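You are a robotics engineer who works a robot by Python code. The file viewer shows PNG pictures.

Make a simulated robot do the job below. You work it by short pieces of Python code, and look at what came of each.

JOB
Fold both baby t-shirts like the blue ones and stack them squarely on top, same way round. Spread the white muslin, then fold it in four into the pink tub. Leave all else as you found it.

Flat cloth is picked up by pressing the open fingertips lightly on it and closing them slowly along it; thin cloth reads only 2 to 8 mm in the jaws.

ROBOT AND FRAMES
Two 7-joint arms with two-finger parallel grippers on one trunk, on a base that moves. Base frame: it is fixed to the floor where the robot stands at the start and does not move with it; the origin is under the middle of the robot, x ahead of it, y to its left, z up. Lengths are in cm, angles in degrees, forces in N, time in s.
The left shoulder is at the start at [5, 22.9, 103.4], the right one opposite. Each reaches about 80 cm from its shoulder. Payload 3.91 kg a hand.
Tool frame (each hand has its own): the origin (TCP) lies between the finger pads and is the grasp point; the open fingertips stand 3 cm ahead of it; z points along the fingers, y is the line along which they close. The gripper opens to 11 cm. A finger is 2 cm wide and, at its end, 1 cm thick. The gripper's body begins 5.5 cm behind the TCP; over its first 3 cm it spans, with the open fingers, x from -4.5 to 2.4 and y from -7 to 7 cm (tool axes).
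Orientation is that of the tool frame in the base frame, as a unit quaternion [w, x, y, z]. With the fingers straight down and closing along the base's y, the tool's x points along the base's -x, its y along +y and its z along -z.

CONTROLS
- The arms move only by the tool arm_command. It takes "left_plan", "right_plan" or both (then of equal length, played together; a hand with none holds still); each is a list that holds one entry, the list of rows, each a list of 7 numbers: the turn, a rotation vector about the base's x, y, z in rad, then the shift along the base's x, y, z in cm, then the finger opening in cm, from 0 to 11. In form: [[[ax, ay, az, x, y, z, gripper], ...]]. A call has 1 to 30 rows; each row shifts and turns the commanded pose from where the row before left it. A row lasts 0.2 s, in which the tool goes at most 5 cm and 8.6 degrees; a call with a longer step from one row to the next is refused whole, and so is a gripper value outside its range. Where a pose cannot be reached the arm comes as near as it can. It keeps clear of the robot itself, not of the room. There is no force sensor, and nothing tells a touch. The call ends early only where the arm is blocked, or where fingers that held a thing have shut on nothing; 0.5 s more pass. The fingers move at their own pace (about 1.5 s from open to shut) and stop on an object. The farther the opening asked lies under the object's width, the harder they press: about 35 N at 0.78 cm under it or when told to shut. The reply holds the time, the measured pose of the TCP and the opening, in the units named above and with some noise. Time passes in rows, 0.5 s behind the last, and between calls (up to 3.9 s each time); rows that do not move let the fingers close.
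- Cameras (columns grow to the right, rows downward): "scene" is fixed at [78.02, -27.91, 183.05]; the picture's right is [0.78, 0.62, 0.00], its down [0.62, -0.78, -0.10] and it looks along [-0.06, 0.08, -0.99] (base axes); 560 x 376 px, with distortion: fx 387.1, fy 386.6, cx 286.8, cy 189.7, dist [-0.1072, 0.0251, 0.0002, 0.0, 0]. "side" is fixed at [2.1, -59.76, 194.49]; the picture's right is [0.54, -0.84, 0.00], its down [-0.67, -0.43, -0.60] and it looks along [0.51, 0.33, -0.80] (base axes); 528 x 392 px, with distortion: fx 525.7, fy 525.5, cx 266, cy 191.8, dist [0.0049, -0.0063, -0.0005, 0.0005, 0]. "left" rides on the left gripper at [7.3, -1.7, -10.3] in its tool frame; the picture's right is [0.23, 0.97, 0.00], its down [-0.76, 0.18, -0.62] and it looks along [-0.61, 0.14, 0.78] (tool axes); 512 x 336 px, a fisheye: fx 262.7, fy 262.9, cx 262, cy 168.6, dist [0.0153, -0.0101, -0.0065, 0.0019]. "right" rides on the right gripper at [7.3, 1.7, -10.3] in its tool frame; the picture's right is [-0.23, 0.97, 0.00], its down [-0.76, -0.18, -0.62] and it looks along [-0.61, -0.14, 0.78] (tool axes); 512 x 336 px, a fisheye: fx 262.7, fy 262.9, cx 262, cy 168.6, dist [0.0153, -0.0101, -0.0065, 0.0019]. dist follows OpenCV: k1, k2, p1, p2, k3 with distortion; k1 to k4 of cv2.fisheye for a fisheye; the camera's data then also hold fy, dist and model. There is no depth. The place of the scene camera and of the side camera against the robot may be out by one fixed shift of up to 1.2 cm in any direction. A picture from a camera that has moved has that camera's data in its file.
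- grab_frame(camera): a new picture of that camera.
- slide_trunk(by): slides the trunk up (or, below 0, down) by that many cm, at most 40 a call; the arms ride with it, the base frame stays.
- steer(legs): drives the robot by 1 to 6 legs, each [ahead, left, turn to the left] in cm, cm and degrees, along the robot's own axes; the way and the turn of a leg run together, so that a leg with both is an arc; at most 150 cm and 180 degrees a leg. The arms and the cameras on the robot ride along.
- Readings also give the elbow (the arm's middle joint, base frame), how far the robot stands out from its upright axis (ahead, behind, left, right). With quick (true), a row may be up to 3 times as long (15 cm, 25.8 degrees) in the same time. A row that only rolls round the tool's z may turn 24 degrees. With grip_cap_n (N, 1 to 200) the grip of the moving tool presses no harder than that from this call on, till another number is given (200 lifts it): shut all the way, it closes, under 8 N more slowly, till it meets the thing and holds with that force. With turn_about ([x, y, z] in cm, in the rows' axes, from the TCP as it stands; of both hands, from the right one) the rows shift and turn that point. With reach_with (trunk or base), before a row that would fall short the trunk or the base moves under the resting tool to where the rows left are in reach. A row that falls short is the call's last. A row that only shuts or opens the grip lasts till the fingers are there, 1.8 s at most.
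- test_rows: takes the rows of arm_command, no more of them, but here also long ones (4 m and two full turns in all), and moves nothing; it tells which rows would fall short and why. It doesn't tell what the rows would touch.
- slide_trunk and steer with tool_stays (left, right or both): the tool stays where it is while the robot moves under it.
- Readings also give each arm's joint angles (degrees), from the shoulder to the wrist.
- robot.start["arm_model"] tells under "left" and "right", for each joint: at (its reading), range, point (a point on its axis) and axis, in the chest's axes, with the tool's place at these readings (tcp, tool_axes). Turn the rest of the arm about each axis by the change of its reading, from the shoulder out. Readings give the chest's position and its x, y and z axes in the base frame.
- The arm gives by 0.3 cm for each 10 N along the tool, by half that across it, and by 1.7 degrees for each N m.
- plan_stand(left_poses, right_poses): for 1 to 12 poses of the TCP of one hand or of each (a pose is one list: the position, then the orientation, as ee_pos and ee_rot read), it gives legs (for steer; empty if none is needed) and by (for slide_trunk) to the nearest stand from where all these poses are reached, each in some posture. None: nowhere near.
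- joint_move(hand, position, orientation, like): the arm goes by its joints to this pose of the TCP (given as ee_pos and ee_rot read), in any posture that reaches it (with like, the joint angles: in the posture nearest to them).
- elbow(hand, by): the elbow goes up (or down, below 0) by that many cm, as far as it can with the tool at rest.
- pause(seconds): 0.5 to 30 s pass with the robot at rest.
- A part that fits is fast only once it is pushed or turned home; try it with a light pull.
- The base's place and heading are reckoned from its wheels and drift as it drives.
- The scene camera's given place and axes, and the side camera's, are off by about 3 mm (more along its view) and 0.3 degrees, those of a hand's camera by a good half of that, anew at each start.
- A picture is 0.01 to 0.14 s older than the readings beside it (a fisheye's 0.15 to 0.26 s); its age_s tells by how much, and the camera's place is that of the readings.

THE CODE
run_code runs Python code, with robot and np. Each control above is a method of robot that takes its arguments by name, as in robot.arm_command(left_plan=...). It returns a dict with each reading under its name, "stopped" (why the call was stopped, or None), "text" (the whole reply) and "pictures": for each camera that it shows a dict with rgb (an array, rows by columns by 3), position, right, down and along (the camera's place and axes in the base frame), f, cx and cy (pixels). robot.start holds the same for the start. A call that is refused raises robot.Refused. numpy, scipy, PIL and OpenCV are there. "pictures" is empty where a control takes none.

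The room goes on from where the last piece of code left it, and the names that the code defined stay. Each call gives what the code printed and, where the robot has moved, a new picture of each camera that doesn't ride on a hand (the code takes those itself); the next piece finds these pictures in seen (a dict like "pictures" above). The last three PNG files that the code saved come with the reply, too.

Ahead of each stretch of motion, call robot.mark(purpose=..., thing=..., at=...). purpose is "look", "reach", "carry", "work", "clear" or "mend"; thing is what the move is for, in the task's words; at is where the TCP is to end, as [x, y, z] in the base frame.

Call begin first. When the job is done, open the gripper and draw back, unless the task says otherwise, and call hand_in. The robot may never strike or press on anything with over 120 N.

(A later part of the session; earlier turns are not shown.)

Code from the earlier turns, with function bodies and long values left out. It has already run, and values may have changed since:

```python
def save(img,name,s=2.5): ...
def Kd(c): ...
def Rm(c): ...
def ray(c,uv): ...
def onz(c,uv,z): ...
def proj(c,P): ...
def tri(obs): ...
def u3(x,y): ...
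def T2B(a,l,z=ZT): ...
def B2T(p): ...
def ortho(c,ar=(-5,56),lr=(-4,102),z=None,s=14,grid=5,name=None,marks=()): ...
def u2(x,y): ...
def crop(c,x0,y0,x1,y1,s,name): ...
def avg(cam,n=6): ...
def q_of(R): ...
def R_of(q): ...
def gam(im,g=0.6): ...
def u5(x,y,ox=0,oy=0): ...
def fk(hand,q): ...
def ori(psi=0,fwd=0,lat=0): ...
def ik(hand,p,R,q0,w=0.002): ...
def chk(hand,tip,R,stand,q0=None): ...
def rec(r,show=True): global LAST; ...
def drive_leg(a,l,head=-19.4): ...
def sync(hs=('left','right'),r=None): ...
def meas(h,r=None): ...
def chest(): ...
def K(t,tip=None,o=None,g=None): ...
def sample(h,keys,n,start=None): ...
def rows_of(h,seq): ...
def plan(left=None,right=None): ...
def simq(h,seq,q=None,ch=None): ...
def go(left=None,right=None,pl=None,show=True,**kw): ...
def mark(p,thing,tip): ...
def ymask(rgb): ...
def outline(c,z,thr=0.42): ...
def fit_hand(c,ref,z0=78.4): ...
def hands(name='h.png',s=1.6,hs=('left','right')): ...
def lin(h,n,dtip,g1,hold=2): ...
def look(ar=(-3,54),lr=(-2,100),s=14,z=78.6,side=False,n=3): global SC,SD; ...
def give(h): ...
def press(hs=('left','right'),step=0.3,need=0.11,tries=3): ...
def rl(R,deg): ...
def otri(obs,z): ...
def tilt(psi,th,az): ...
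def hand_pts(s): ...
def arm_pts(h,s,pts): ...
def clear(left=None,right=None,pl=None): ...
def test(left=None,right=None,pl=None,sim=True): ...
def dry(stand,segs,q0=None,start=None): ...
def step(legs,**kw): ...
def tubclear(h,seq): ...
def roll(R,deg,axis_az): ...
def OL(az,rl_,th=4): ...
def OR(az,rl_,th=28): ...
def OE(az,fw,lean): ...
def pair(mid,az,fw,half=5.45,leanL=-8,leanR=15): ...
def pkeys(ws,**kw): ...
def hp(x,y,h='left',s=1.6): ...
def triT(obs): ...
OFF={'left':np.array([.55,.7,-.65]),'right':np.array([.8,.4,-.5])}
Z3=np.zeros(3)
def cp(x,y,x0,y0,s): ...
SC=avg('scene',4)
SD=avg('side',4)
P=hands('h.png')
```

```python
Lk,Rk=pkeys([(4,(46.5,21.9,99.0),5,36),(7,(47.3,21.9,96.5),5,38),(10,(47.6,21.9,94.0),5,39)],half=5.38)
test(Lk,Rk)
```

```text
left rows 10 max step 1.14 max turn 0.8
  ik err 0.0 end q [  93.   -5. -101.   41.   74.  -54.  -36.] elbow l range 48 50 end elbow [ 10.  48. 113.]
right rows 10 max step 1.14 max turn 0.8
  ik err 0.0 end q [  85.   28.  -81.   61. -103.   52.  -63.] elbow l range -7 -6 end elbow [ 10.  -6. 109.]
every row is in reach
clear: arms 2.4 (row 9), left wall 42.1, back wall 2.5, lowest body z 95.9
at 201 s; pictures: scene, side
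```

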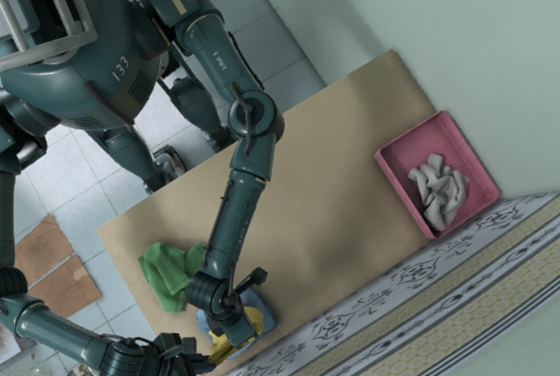

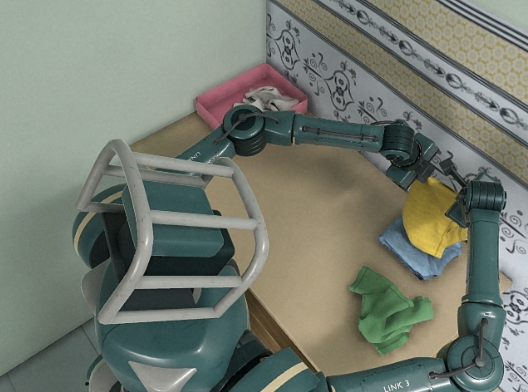

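```python
mark('carry','yellow t-shirt',(36.5,21.9,82.6))
go(Lk,Rk)
SC=avg('scene',3); SD=avg('side',3); P=hands('h.png')
b=crop(SD,360,150,528,310,6,'c2.png')
a=crop(SC,130,230,300,376,6,'c1.png')
```

```text
t 203.1 stop None base [22.75, -25.77, -16.9] out [74.0, 30.0, 30.0, 42.0] chest z 111.46
  left tip [46.98 27.37 93.9 ] gap 0.63 q [93.6, -5.0, -101.3, 40.8, 74.5, -54.2, -35.7] elbow [ 10.  48. 113.]
  right tip [48.14 16.45 94.11] gap 0.7 q [84.6, 27.9, -81.0, 61.0, -102.9, 52.4, -63.7] elbow [ 10.  -6. 109.]
   left meas-cmd [-0.05  0.01  0.  ] ang 0.2
   right meas-cmd [-0.03  0.01  0.01] ang 0.2
at 203 s; pictures: scene, side, h.png, c2.png, c1.png
```

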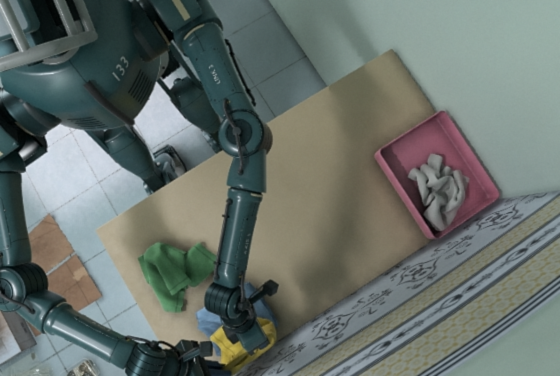

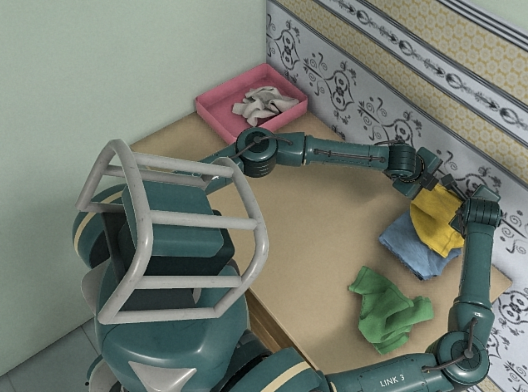

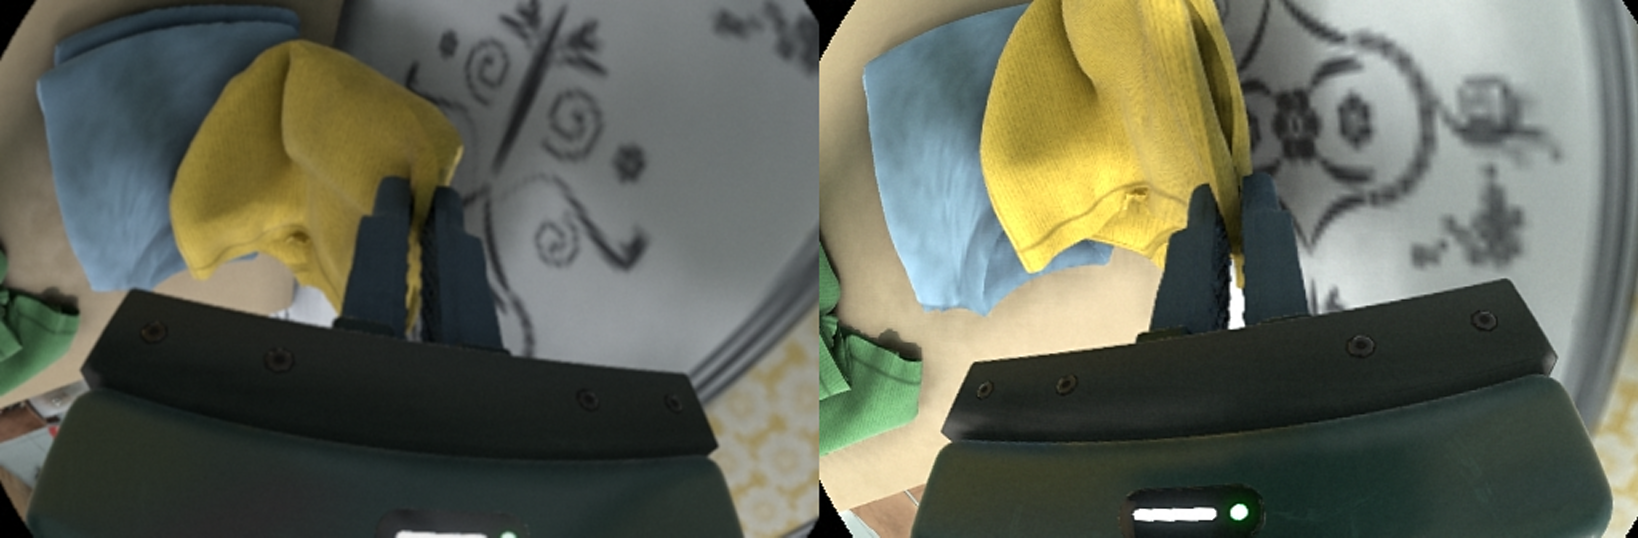

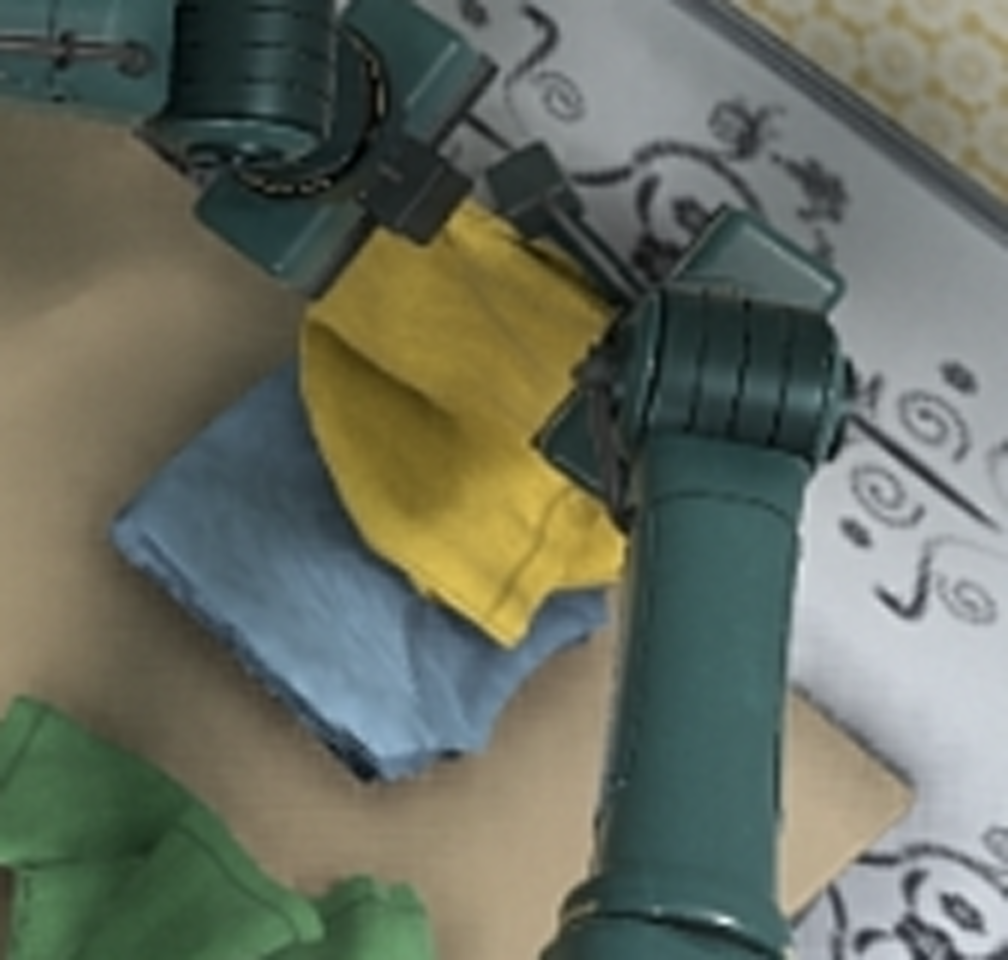

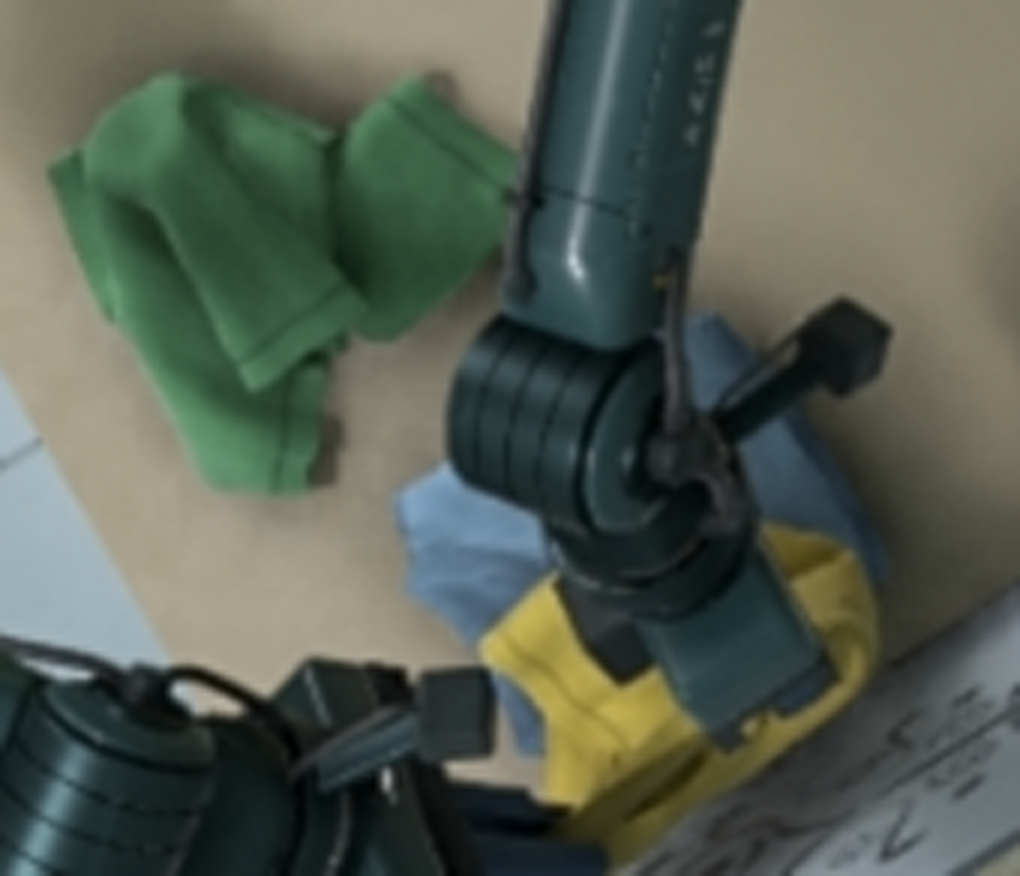

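```python
def T4(sd=None,r=None,l=None,sc=None):
    o=[]
    if sd: o.append((SD,cp(*sd,360,150,6),Z3))
    if r: o.append((P['right'],hp(*r,'right'),OFF['right']))
    if l: o.append((P['left'],hp(*l),OFF['left']))
    if sc: o.append((SC,cp(*sc,130,230,6),Z3))
    return triT(o)
print('corner',T4((513,645),(1030,272),(198,278),(482,648)))
print('kink',T4((548,592),(1083,241),(256,252)))
print('dent left end',T4((310,320),None,(292,45),(845,548)))
print('dent right end',T4((455,420),(1092,95),(287,150)))
print('hem dimple',T4((585,505),(1138,197),(298,242)))
crop(P['left'],60,0,330,230,4,'c1.png');crop(P['right'],60,0,320,230,4,'c2.png')
```

```text
corner (array([40.6, 13.4, 83.3]), [0.05, 0.21, 0.05, 0.13])
kink (array([44.4, 14.1, 82.9]), [0.42, 0.4, 0.65])
dent left end (array([44.9, 29.1, 85. ]), [0.15, 0.06, 0.15])
dent right end (array([46.5, 22.1, 83.6]), [0.42, 0.3, 0.23])
hem dimple (array([47.4, 15.7, 84.6]), [0.11, 0.05, 0.06])
at 203 s; pictures: c1.png, c2.png
```

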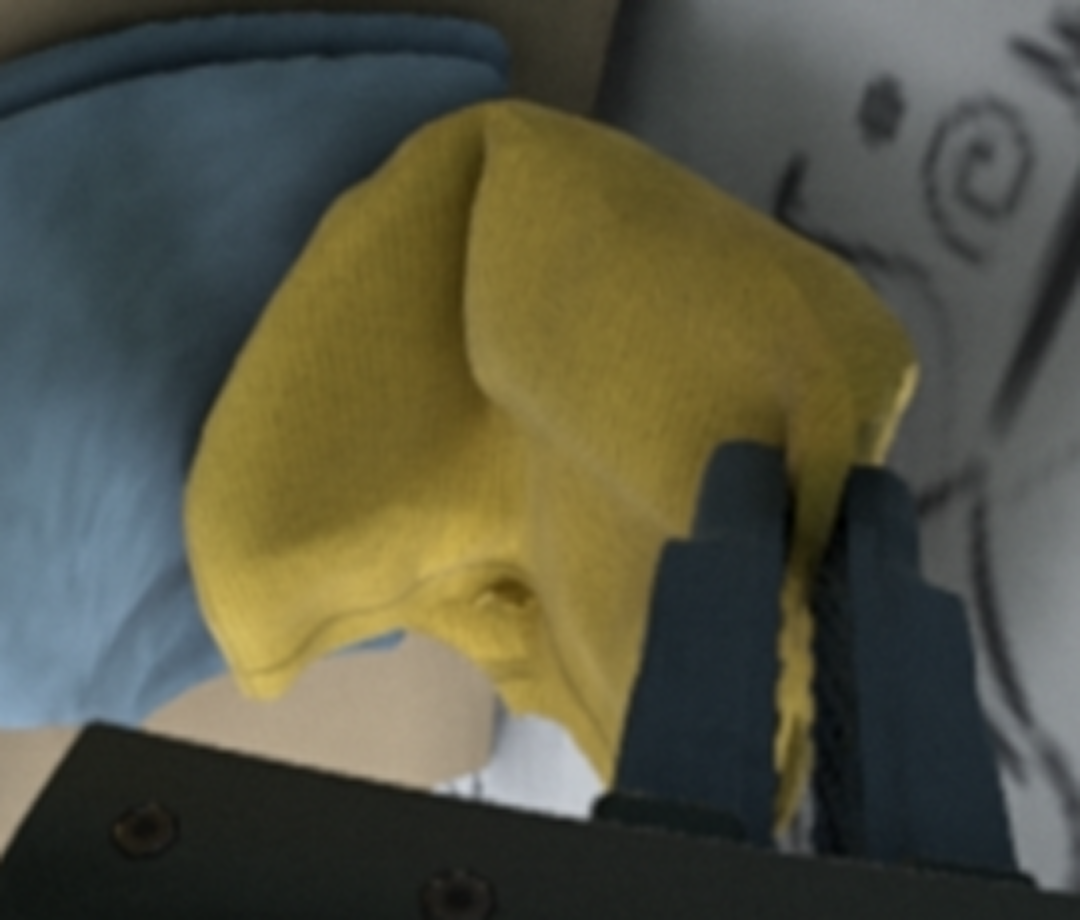

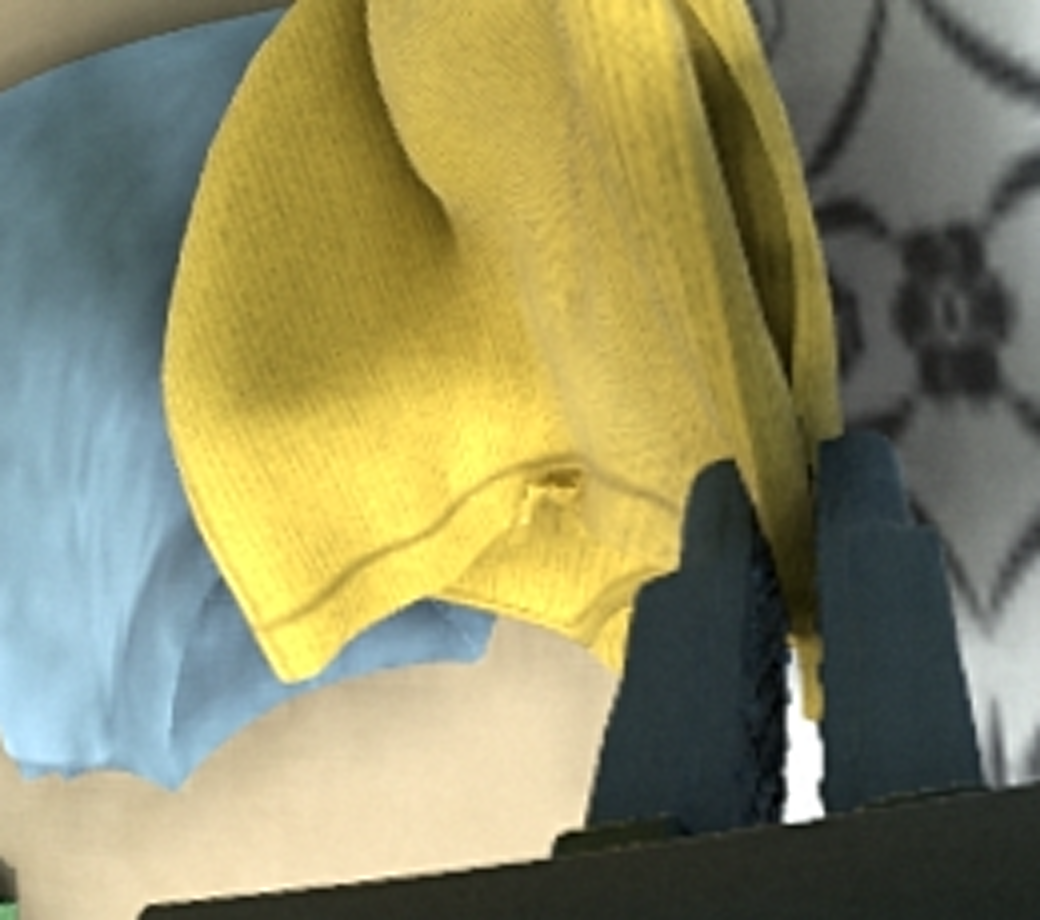

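```python
def curve3(c1,p1,o1,c2,p2,o2):
    p2=np.array(p2,float); d=np.vstack([np.linspace(p2[i],p2[i+1],20) for i in range(len(p2)-1)])
    for u in p1:
        best=min(((triT([(c1,u,o1),(c2,v,o2)])) for v in d),key=lambda x:sum(x[1])); print(best)
Lp=[cp(x,y,60,0,4) for x,y in [(490,100),(440,118),(400,150),(335,200),(280,290),(215,400),(187,490),(195,590),(245,690)]]
Sp=[cp(x,y,360,150,6) for x,y in [(370,230),(305,315),(300,380),(315,440),(345,515),(380,560),(420,585),(470,620),(510,645)]]
Rp=[cp(x,y,60,0,4) for x,y in [(290,5),(235,90),(195,190),(170,310),(165,390),(185,490),(230,580),(280,675)]]
curve3(P['left'],Lp,OFF['left'],SD,Sp,Z3); print()
curve3(P['right'],Rp,OFF['right'],SD,Sp,Z3); print()
Lp2=[cp(x,y,60,0,4) for x,y in [(560,112),(650,150),(750,210),(850,265),(915,365)]]
Cp=[cp(x,y,130,230,6) for x,y in [(770,525),(810,530),(850,550),(875,600),(878,650),(855,695),(800,730)]]
curve3(P['left'],Lp2,OFF['left'],SC,Cp,Z3)
crop(SC,200,300,300,376,10,'c1.png')
```

```text
(array([45.2, 29.2, 84.5]), [0.01, 0.01])
(array([44.6, 28.5, 83.5]), [0.01, 0.01])
(array([43.8, 27.9, 83.6]), [0.0, 0.0])
(array([43.3, 26.1, 81.4]), [0.0, 0.0])
(array([42. , 24.2, 81.8]), [0.0, 0.0])
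(array([40.3, 22.6, 83.3]), [0.07, 0.07])
(array([39.3, 21. , 84. ]), [0.0, 0.0])
(array([38.2, 25.1, 91.9]), [0.01, 0.01])
(array([40.3, 13.9, 83.5]), [0.0, 0.0])

(array([43.4, 27.7, 84.4]), [0.03, 0.03])
(array([42. , 26. , 84.2]), [0.02, 0.02])
(array([40.9, 24.1, 83.9]), [0.02, 0.02])
(array([40. , 21.7, 83.2]), [0.0, 0.0])
(array([39.5, 20.1, 83.4]), [0.01, 0.01])
(array([39.4, 17.9, 83.7]), [0.0, 0.0])
(array([39.9, 15.8, 83.6]), [0.03, 0.03])
(array([40.4, 13.4, 83.5]), [0.02, 0.02])

(array([46.6, 29. , 84.6]), [0.0, 0.0])
(array([46.4, 29.6, 88.4]), [0.0, 0.0])
(array([47.2, 29.3, 90.4]), [0.0, 0.0])
(array([45.1, 30.6, 94.9]), [0.0, 0.0])
(array([43. , 31.3, 97.9]), [0.0, 0.0])
at 203 s; pictures: c1.png
```

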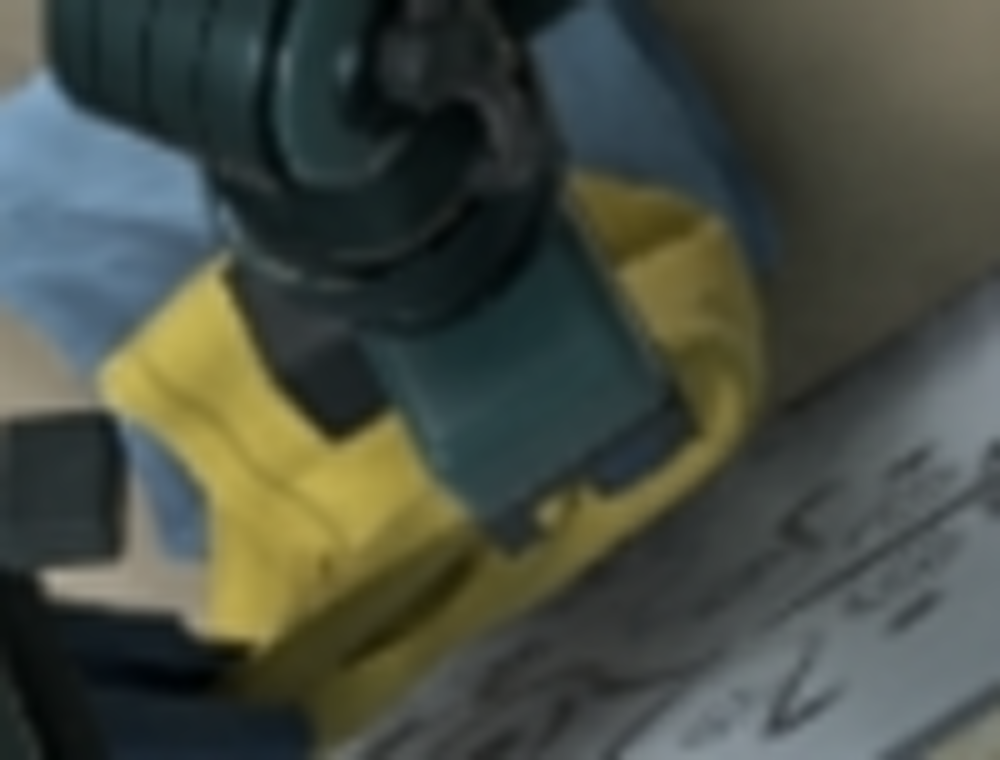

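```python
Lk,Rk=pkeys([(3,(48.6,21.9,94.1),-7,43),(6,(48.3,21.9,92.3),-5,44),(9,(45.5,21.9,91.3),0,44),(12,(42.0,21.9,90.0),3,44)],half=5.38)
test(Lk,Rk)
```

```text
left rows 12 max step 1.41 max turn 4.2
  ik err 0.0 end q [  93.    6. -107.   69.   56.  -53.  -11.] elbow l range 48 54 end elbow [ 10.  54. 113.]
right rows 12 max step 1.25 max turn 4.2
  ik err 0.0 end q [  80.   39.  -86.   85. -122.   47.  -40.] elbow l range -11 -6 end elbow [  7. -11. 107.]
every row is in reach
clear: arms 2.3 (row 2), left wall 38.3, back wall 1.6, lowest body z 91.1
at 203 s; pictures: scene, side
```

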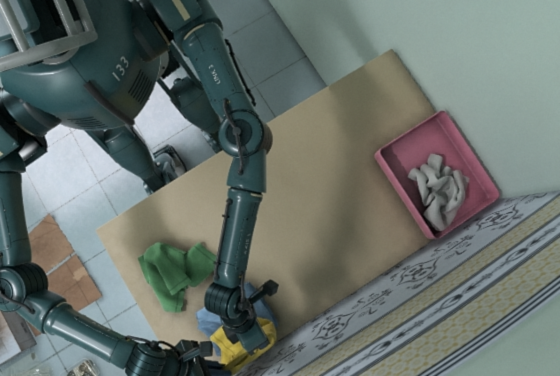

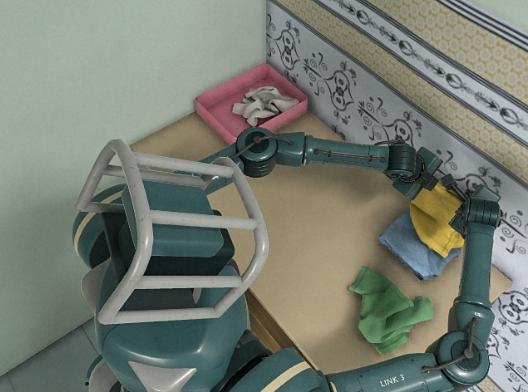

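```python
Lk,Rk=pkeys([(3,(48.5,21.9,94.1),-6,43),(6,(48.2,21.9,92.4),-5,44)],half=5.38)
go(Lk,Rk)
def shots():
    global SC,SD,P
    SC=avg('scene',3); SD=avg('side',3); P=hands('h.png')
    crop(SD,360,150,528,310,6,'c2.png'); crop(SC,130,230,300,376,6,'c1.png')
shots()
```

```text
t 204.8 stop None base [22.75, -25.77, -16.9] out [74.0, 30.0, 30.0, 43.0] chest z 111.43
  left tip [48.48 27.38 92.3 ] gap 0.63 q [90.1, -1.6, -99.7, 42.3, 73.2, -44.4, -46.1] elbow [ 10.  50. 111.]
  right tip [47.86 16.48 92.39] gap 0.7 q [84.7, 29.6, -87.9, 69.9, -120.0, 48.3, -37.4] elbow [  9.  -7. 109.]
   left meas-cmd [-0.09  0.02  0.  ] ang 0.3
   right meas-cmd [ 0.02  0.04 -0.11] ang 0.3
at 205 s; pictures: scene, side, h.png, c2.png, c1.png
```

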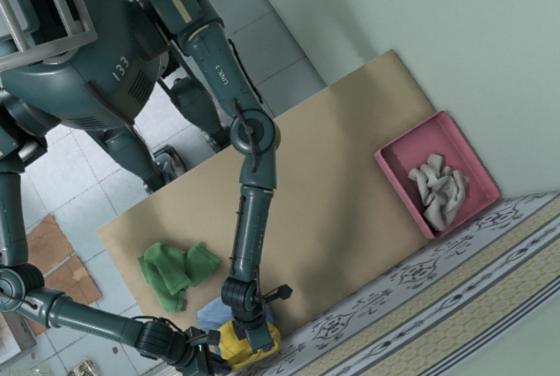

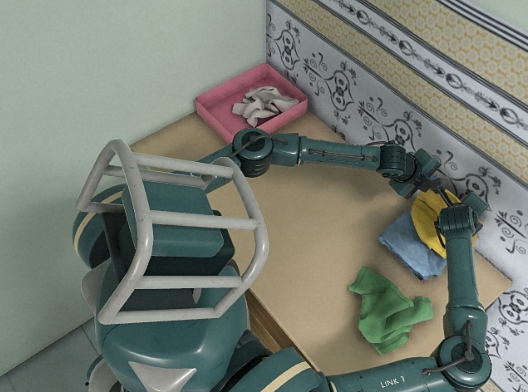

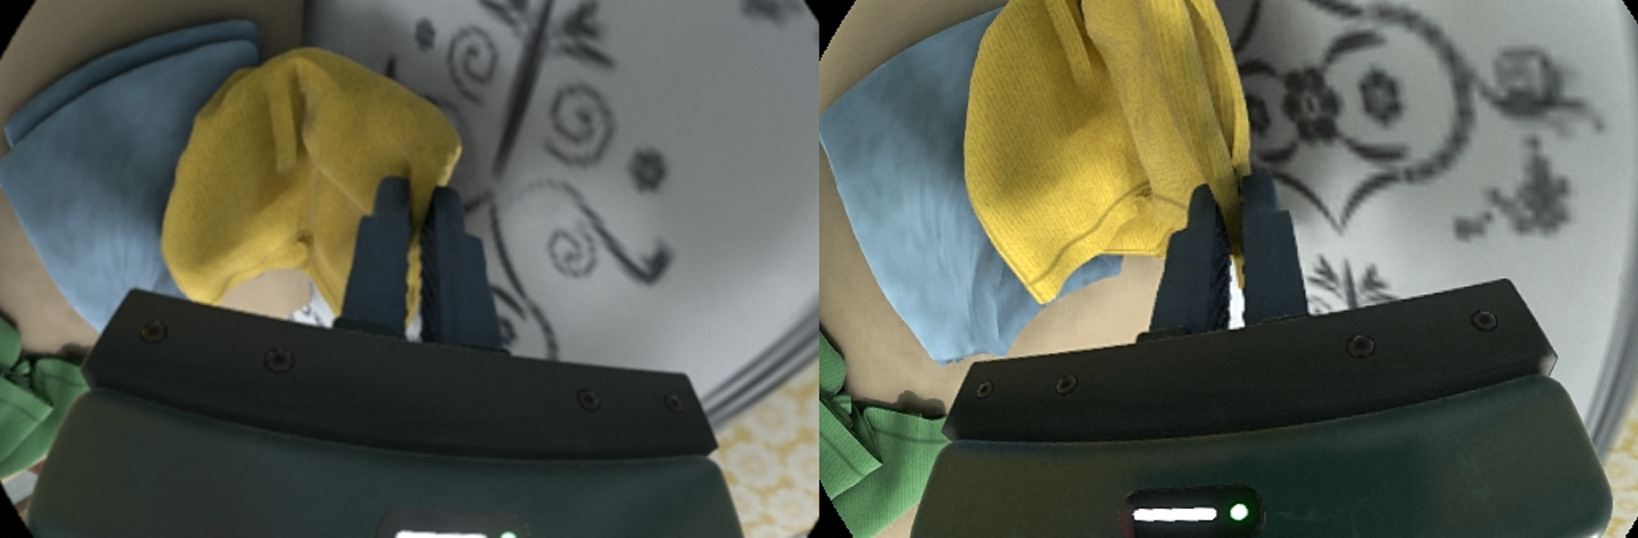

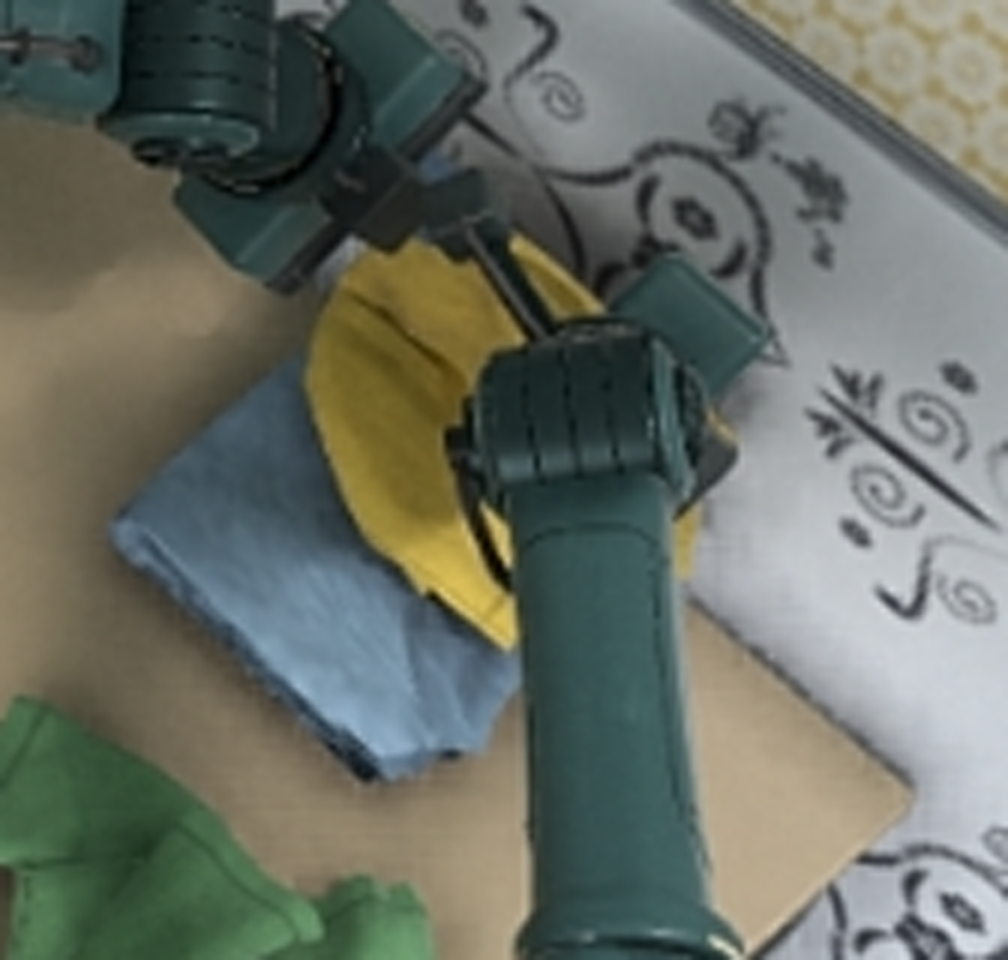

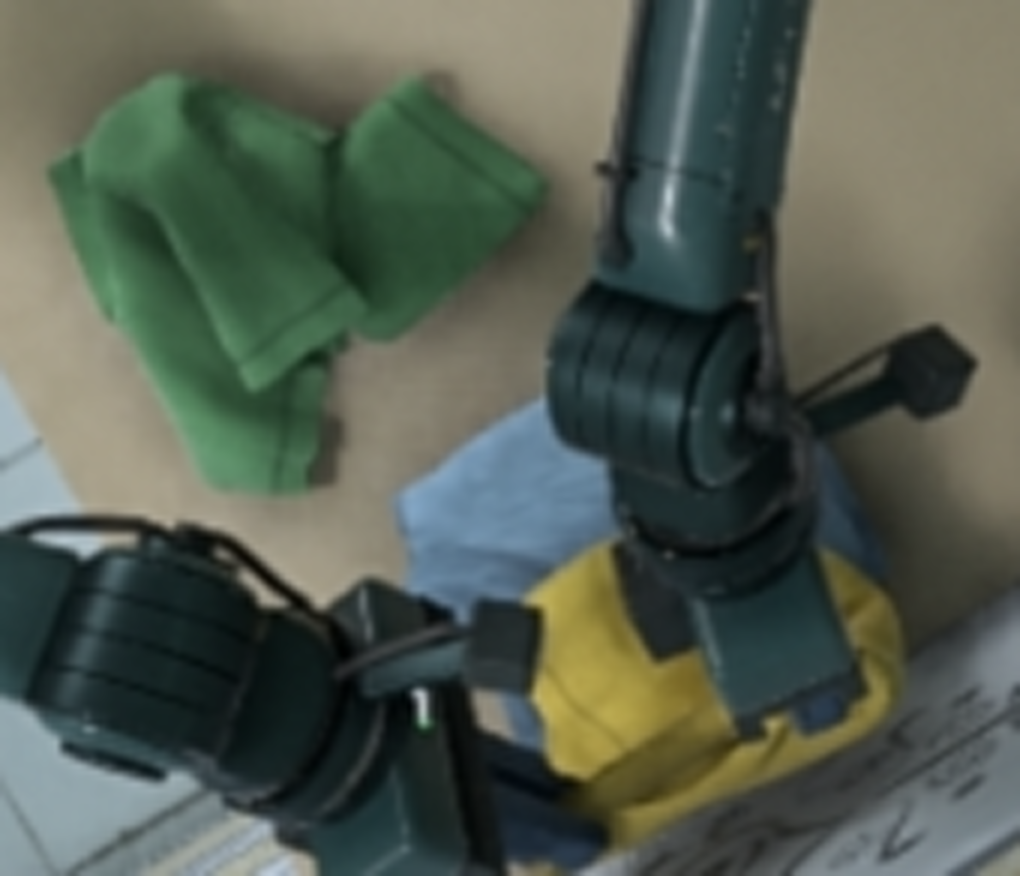

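```python
Lk,Rk=pkeys([(3,(45.3,21.9,91.7),-2,44),(6,(41.5,21.9,89.9),2,44),(9,(38.5,21.9,86.9),4,44),(12,(37.2,21.9,84.6),4,43)],half=5.38)
test(Lk,Rk)
go(Lk,Rk); shots()
```

```text
left rows 12 max step 1.61 max turn 1.3
  ik err 0.0 end q [  89.    8. -109.   80.   46.  -57.    1.] elbow l range 51 55 end elbow [ 10.  55. 110.]
right rows 12 max step 1.46 max turn 1.3
  ik err 0.0 end q [  76.   43.  -91.   94. -131.   43.  -30.] elbow l range -13 -8 end elbow [  5. -13. 106.]
every row is in reach
clear: arms 2.3 (row 4), left wall 36.9, back wall 3.2, lowest body z 85.8
t 207.7 stop None base [22.75, -25.77, -16.9] out [64.0, 30.0, 32.0, 49.0] chest z 111.48
  left tip [36.65 27.37 84.52] gap 0.63 q [90.5, 7.7, -111.6, 80.3, 46.5, -55.2, 3.4] elbow [ 10.  55. 111.]
  right tip [37.6  16.51 84.64] gap 0.7 q [75.4, 43.3, -90.4, 94.8, -132.6, 43.7, -29.2] elbow [  5. -13. 105.]
   left meas-cmd [-0.08  0.    0.02] ang 0.4
   right meas-cmd [-0.07  0.08 -0.06] ang 0.3
at 208 s; pictures: scene, side, h.png, c2.png, c1.png
```

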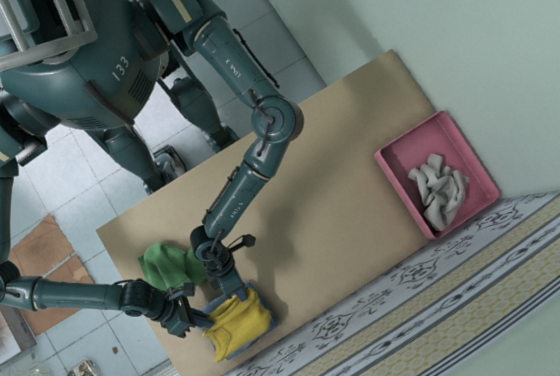

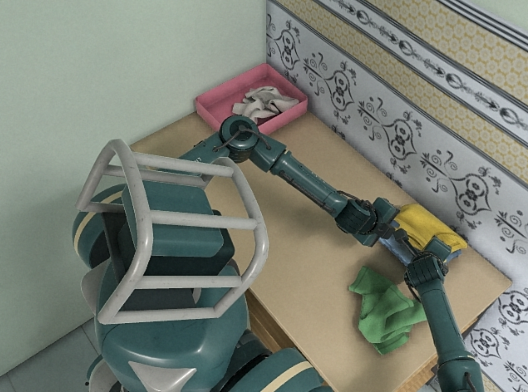

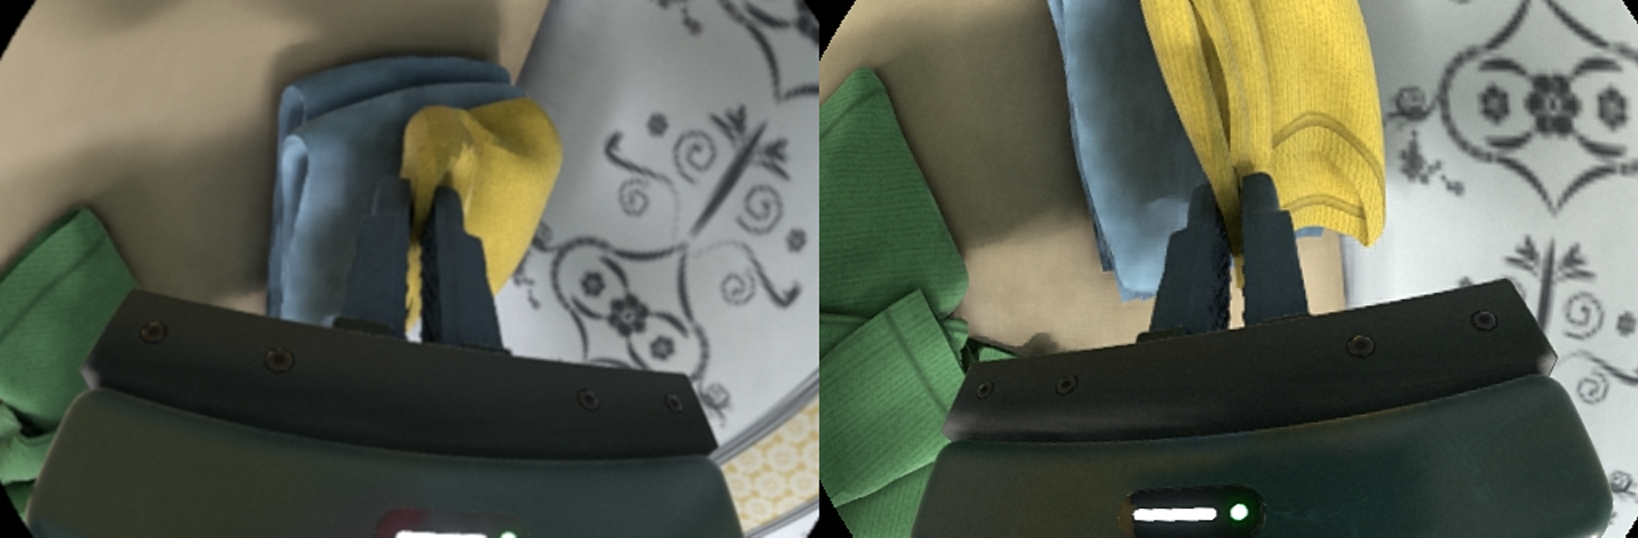

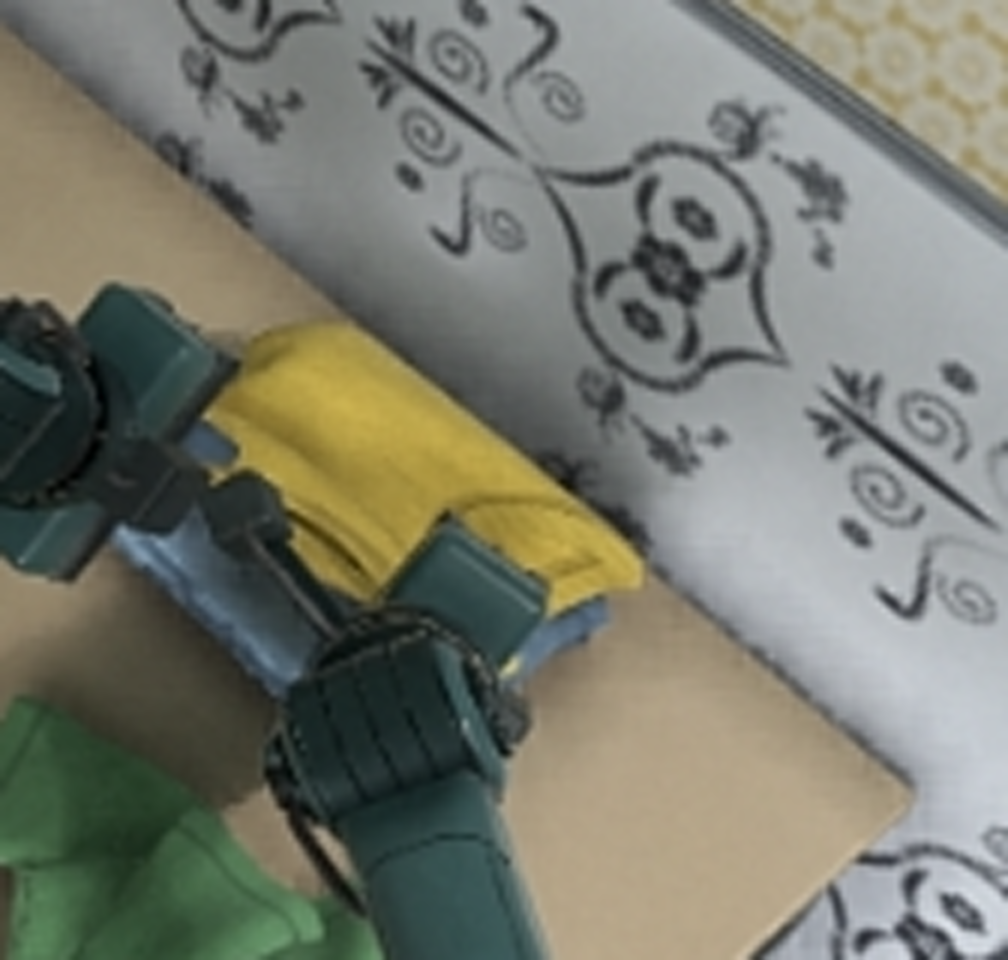

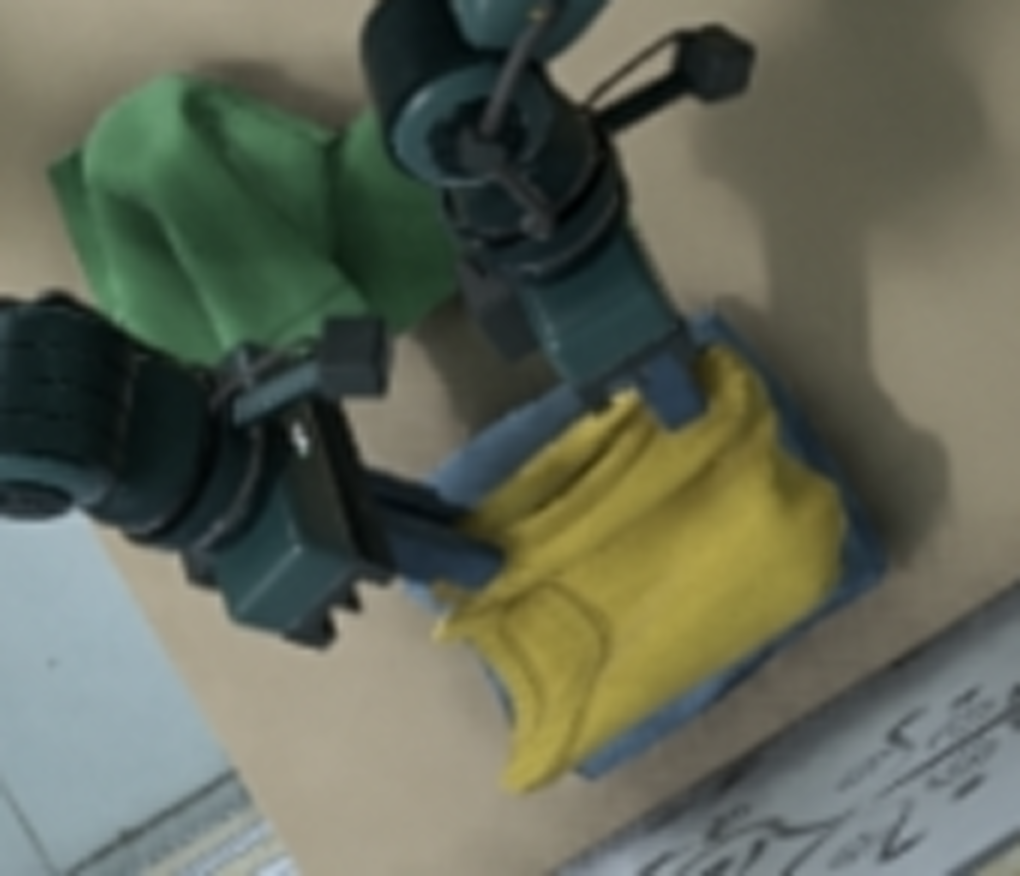

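```python
print('far shoulder',T4((640,582),(1370,246),None,(520,793)))
print('front neckline tip',T4((480,498),(1312,114),None,(605,645)))
Sp=[cp(x,y,360,150,6) for x,y in [(330,325),(400,365),(480,430),(560,490),(620,535)]]
Cp=[cp(x,y,130,230,6) for x,y in [(845,530),(830,590),(760,640),(680,700),(600,755),(540,790)]]
curve3(SD,Sp,Z3,SC,Cp,Z3)
ortho(SC,(25,54),(2,38),z=84,s=28,name='o1.png',grid=5)
crop(P['left'],150,0,380,230,4,'c1.png');crop(P['right'],150,0,380,230,4,'c2.png')
```

```text
far shoulder (array([46.3, 11.7, 84.3]), [0.23, 0.51, 0.32])
front neckline tip (array([43.3, 18.5, 84.4]), [0.75, 0.6, 0.29])
(array([45.4, 28.2, 85.2]), [0.02, 0.02])
(array([46.1, 24.9, 85.3]), [0.01, 0.01])
(array([46.5, 20.8, 84.9]), [0.03, 0.03])
(array([46.7, 16.7, 85. ]), [0.03, 0.03])
(array([46.5, 13.7, 85.5]), [0.02, 0.02])
at 208 s; pictures: o1.png, c1.png, c2.png
```

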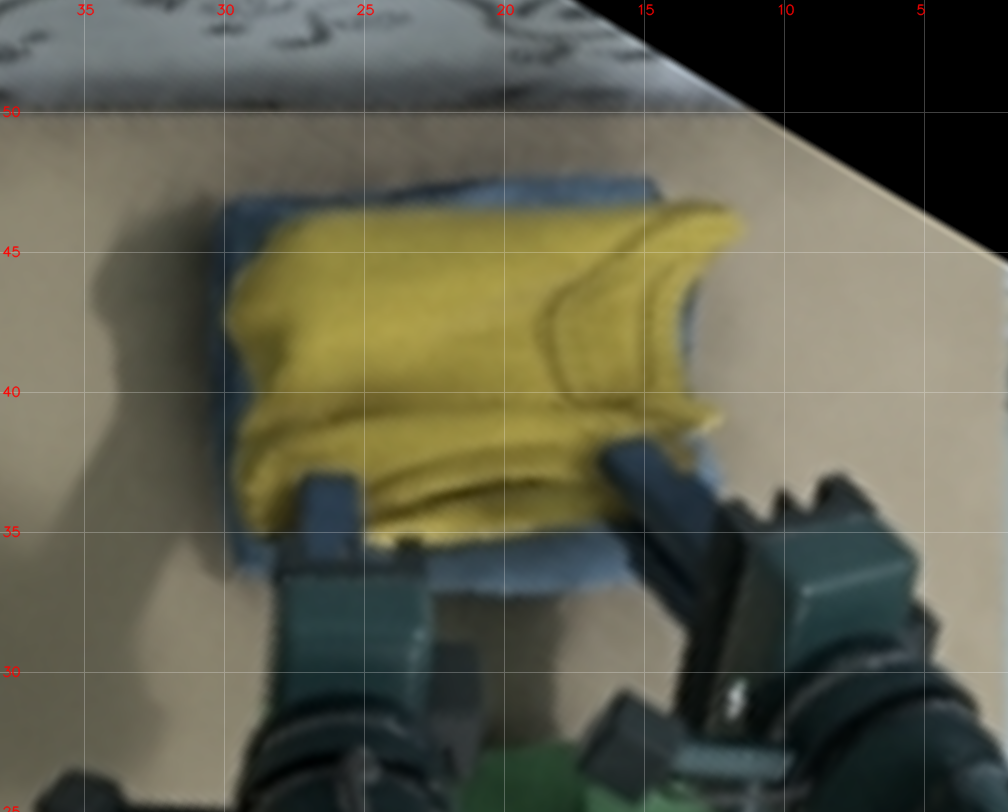

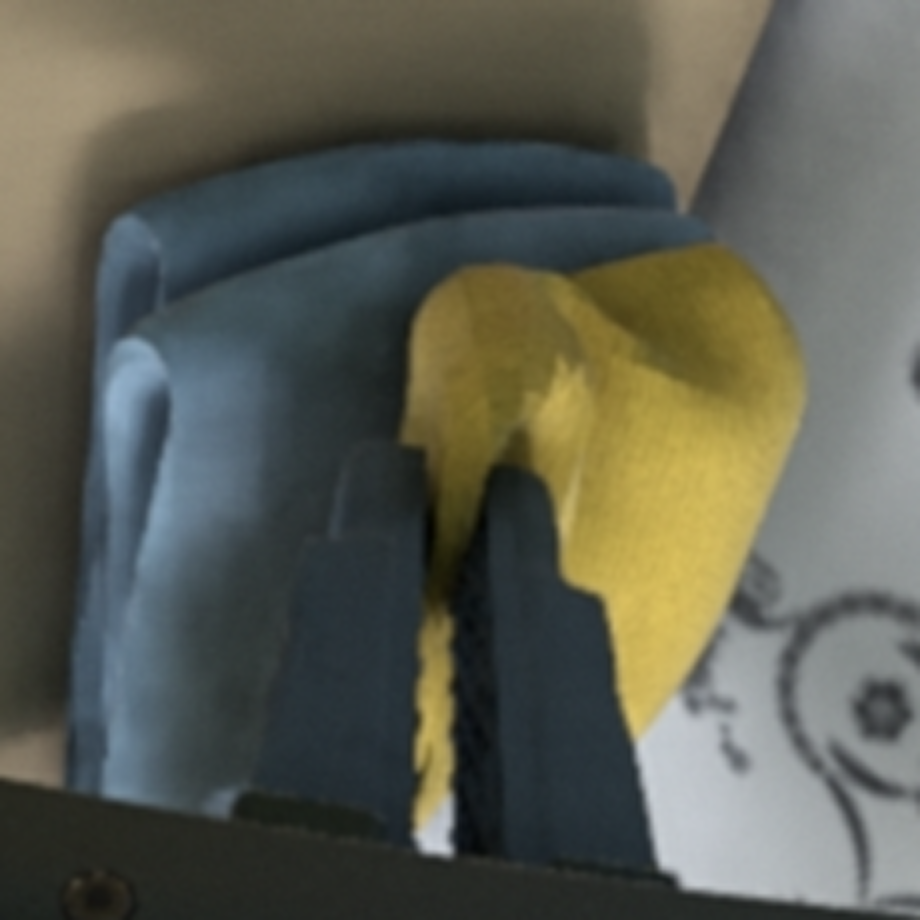

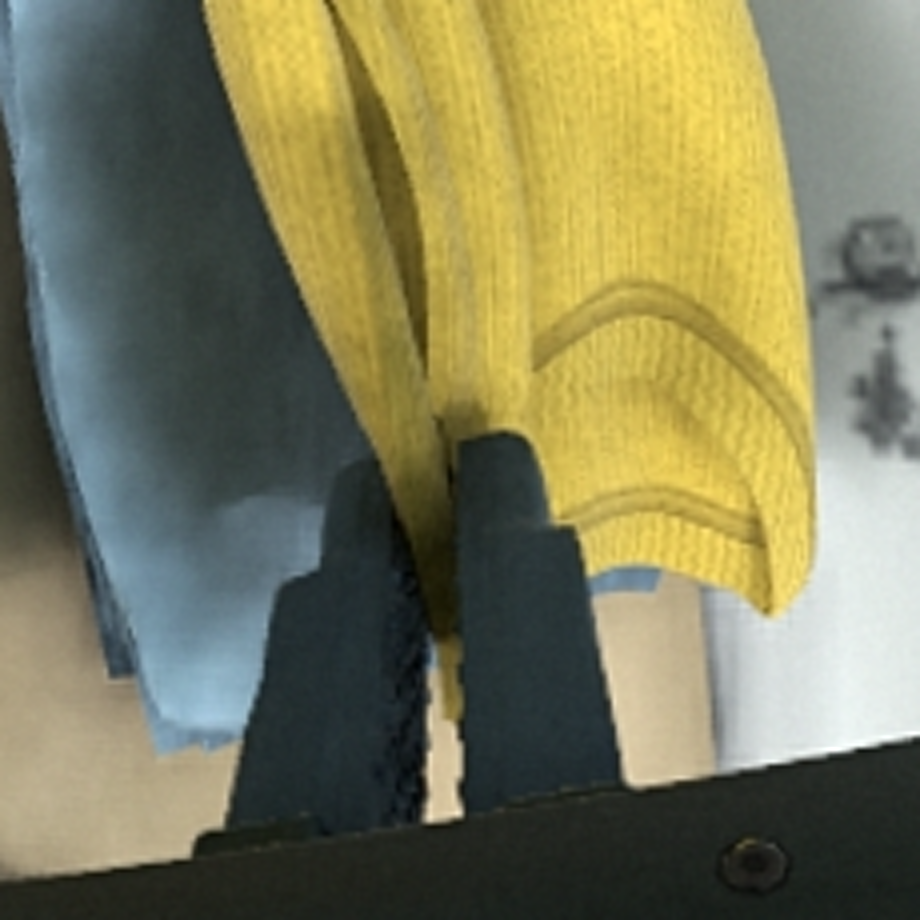

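```python
Lk,Rk=pkeys([(4,(36.0,21.9,82.9),4,43)],half=5.38)
test(Lk,Rk)
go(Lk,Rk,show=False)
mark('clear','yellow t-shirt',(30.5,21.9,87))
Lk,Rk=pkeys([(1,(36.0,21.9,83.0),4,43,1.4),(4,(35.9,21.9,83.6),4,43,3.4),(8,(32.6,21.9,84.6),4,42,3.4),(11,(30.5,21.9,87.5),4,35,3.4)],half=5.38)
go(Lk,Rk); shots()
```

```text
left rows 4 max step 0.62 max turn 0.0
  ik err 0.0 end q [  89.    8. -112.   82.   44.  -56.    6.] elbow l range 55 55 end elbow [ 10.  55. 110.]
right rows 4 max step 0.62 max turn 0.0
  ik err 0.0 end q [  73.   44.  -91.   96. -135.   43.  -27.] elbow l range -14 -13 end elbow [  4. -14. 105.]
every row is in reach
clear: arms 2.4 (row 1), left wall 37.1, back wall 13.3, lowest body z 84.1
t 211.8 stop None base [22.75, -25.77, -16.9] out [58.0, 30.0, 34.0, 51.0] chest z 111.42
  left tip [29.95 27.45 87.49] gap 3.35 q [95.5, 12.3, -107.5, 94.2, 56.9, -63.7, 3.4] elbow [  9.  57. 114.]
  right tip [30.96 16.45 87.56] gap 3.43 q [80.0, 49.0, -89.5, 108.3, -122.9, 54.9, -27.9] elbow [  3. -16. 108.]
   left meas-cmd [-0.08  0.08  0.09] ang 0.2
   right meas-cmd [-0.02  0.01 -0.04] ang 0.3
at 212 s; pictures: scene, side, h.png, c2.png, c1.png
```

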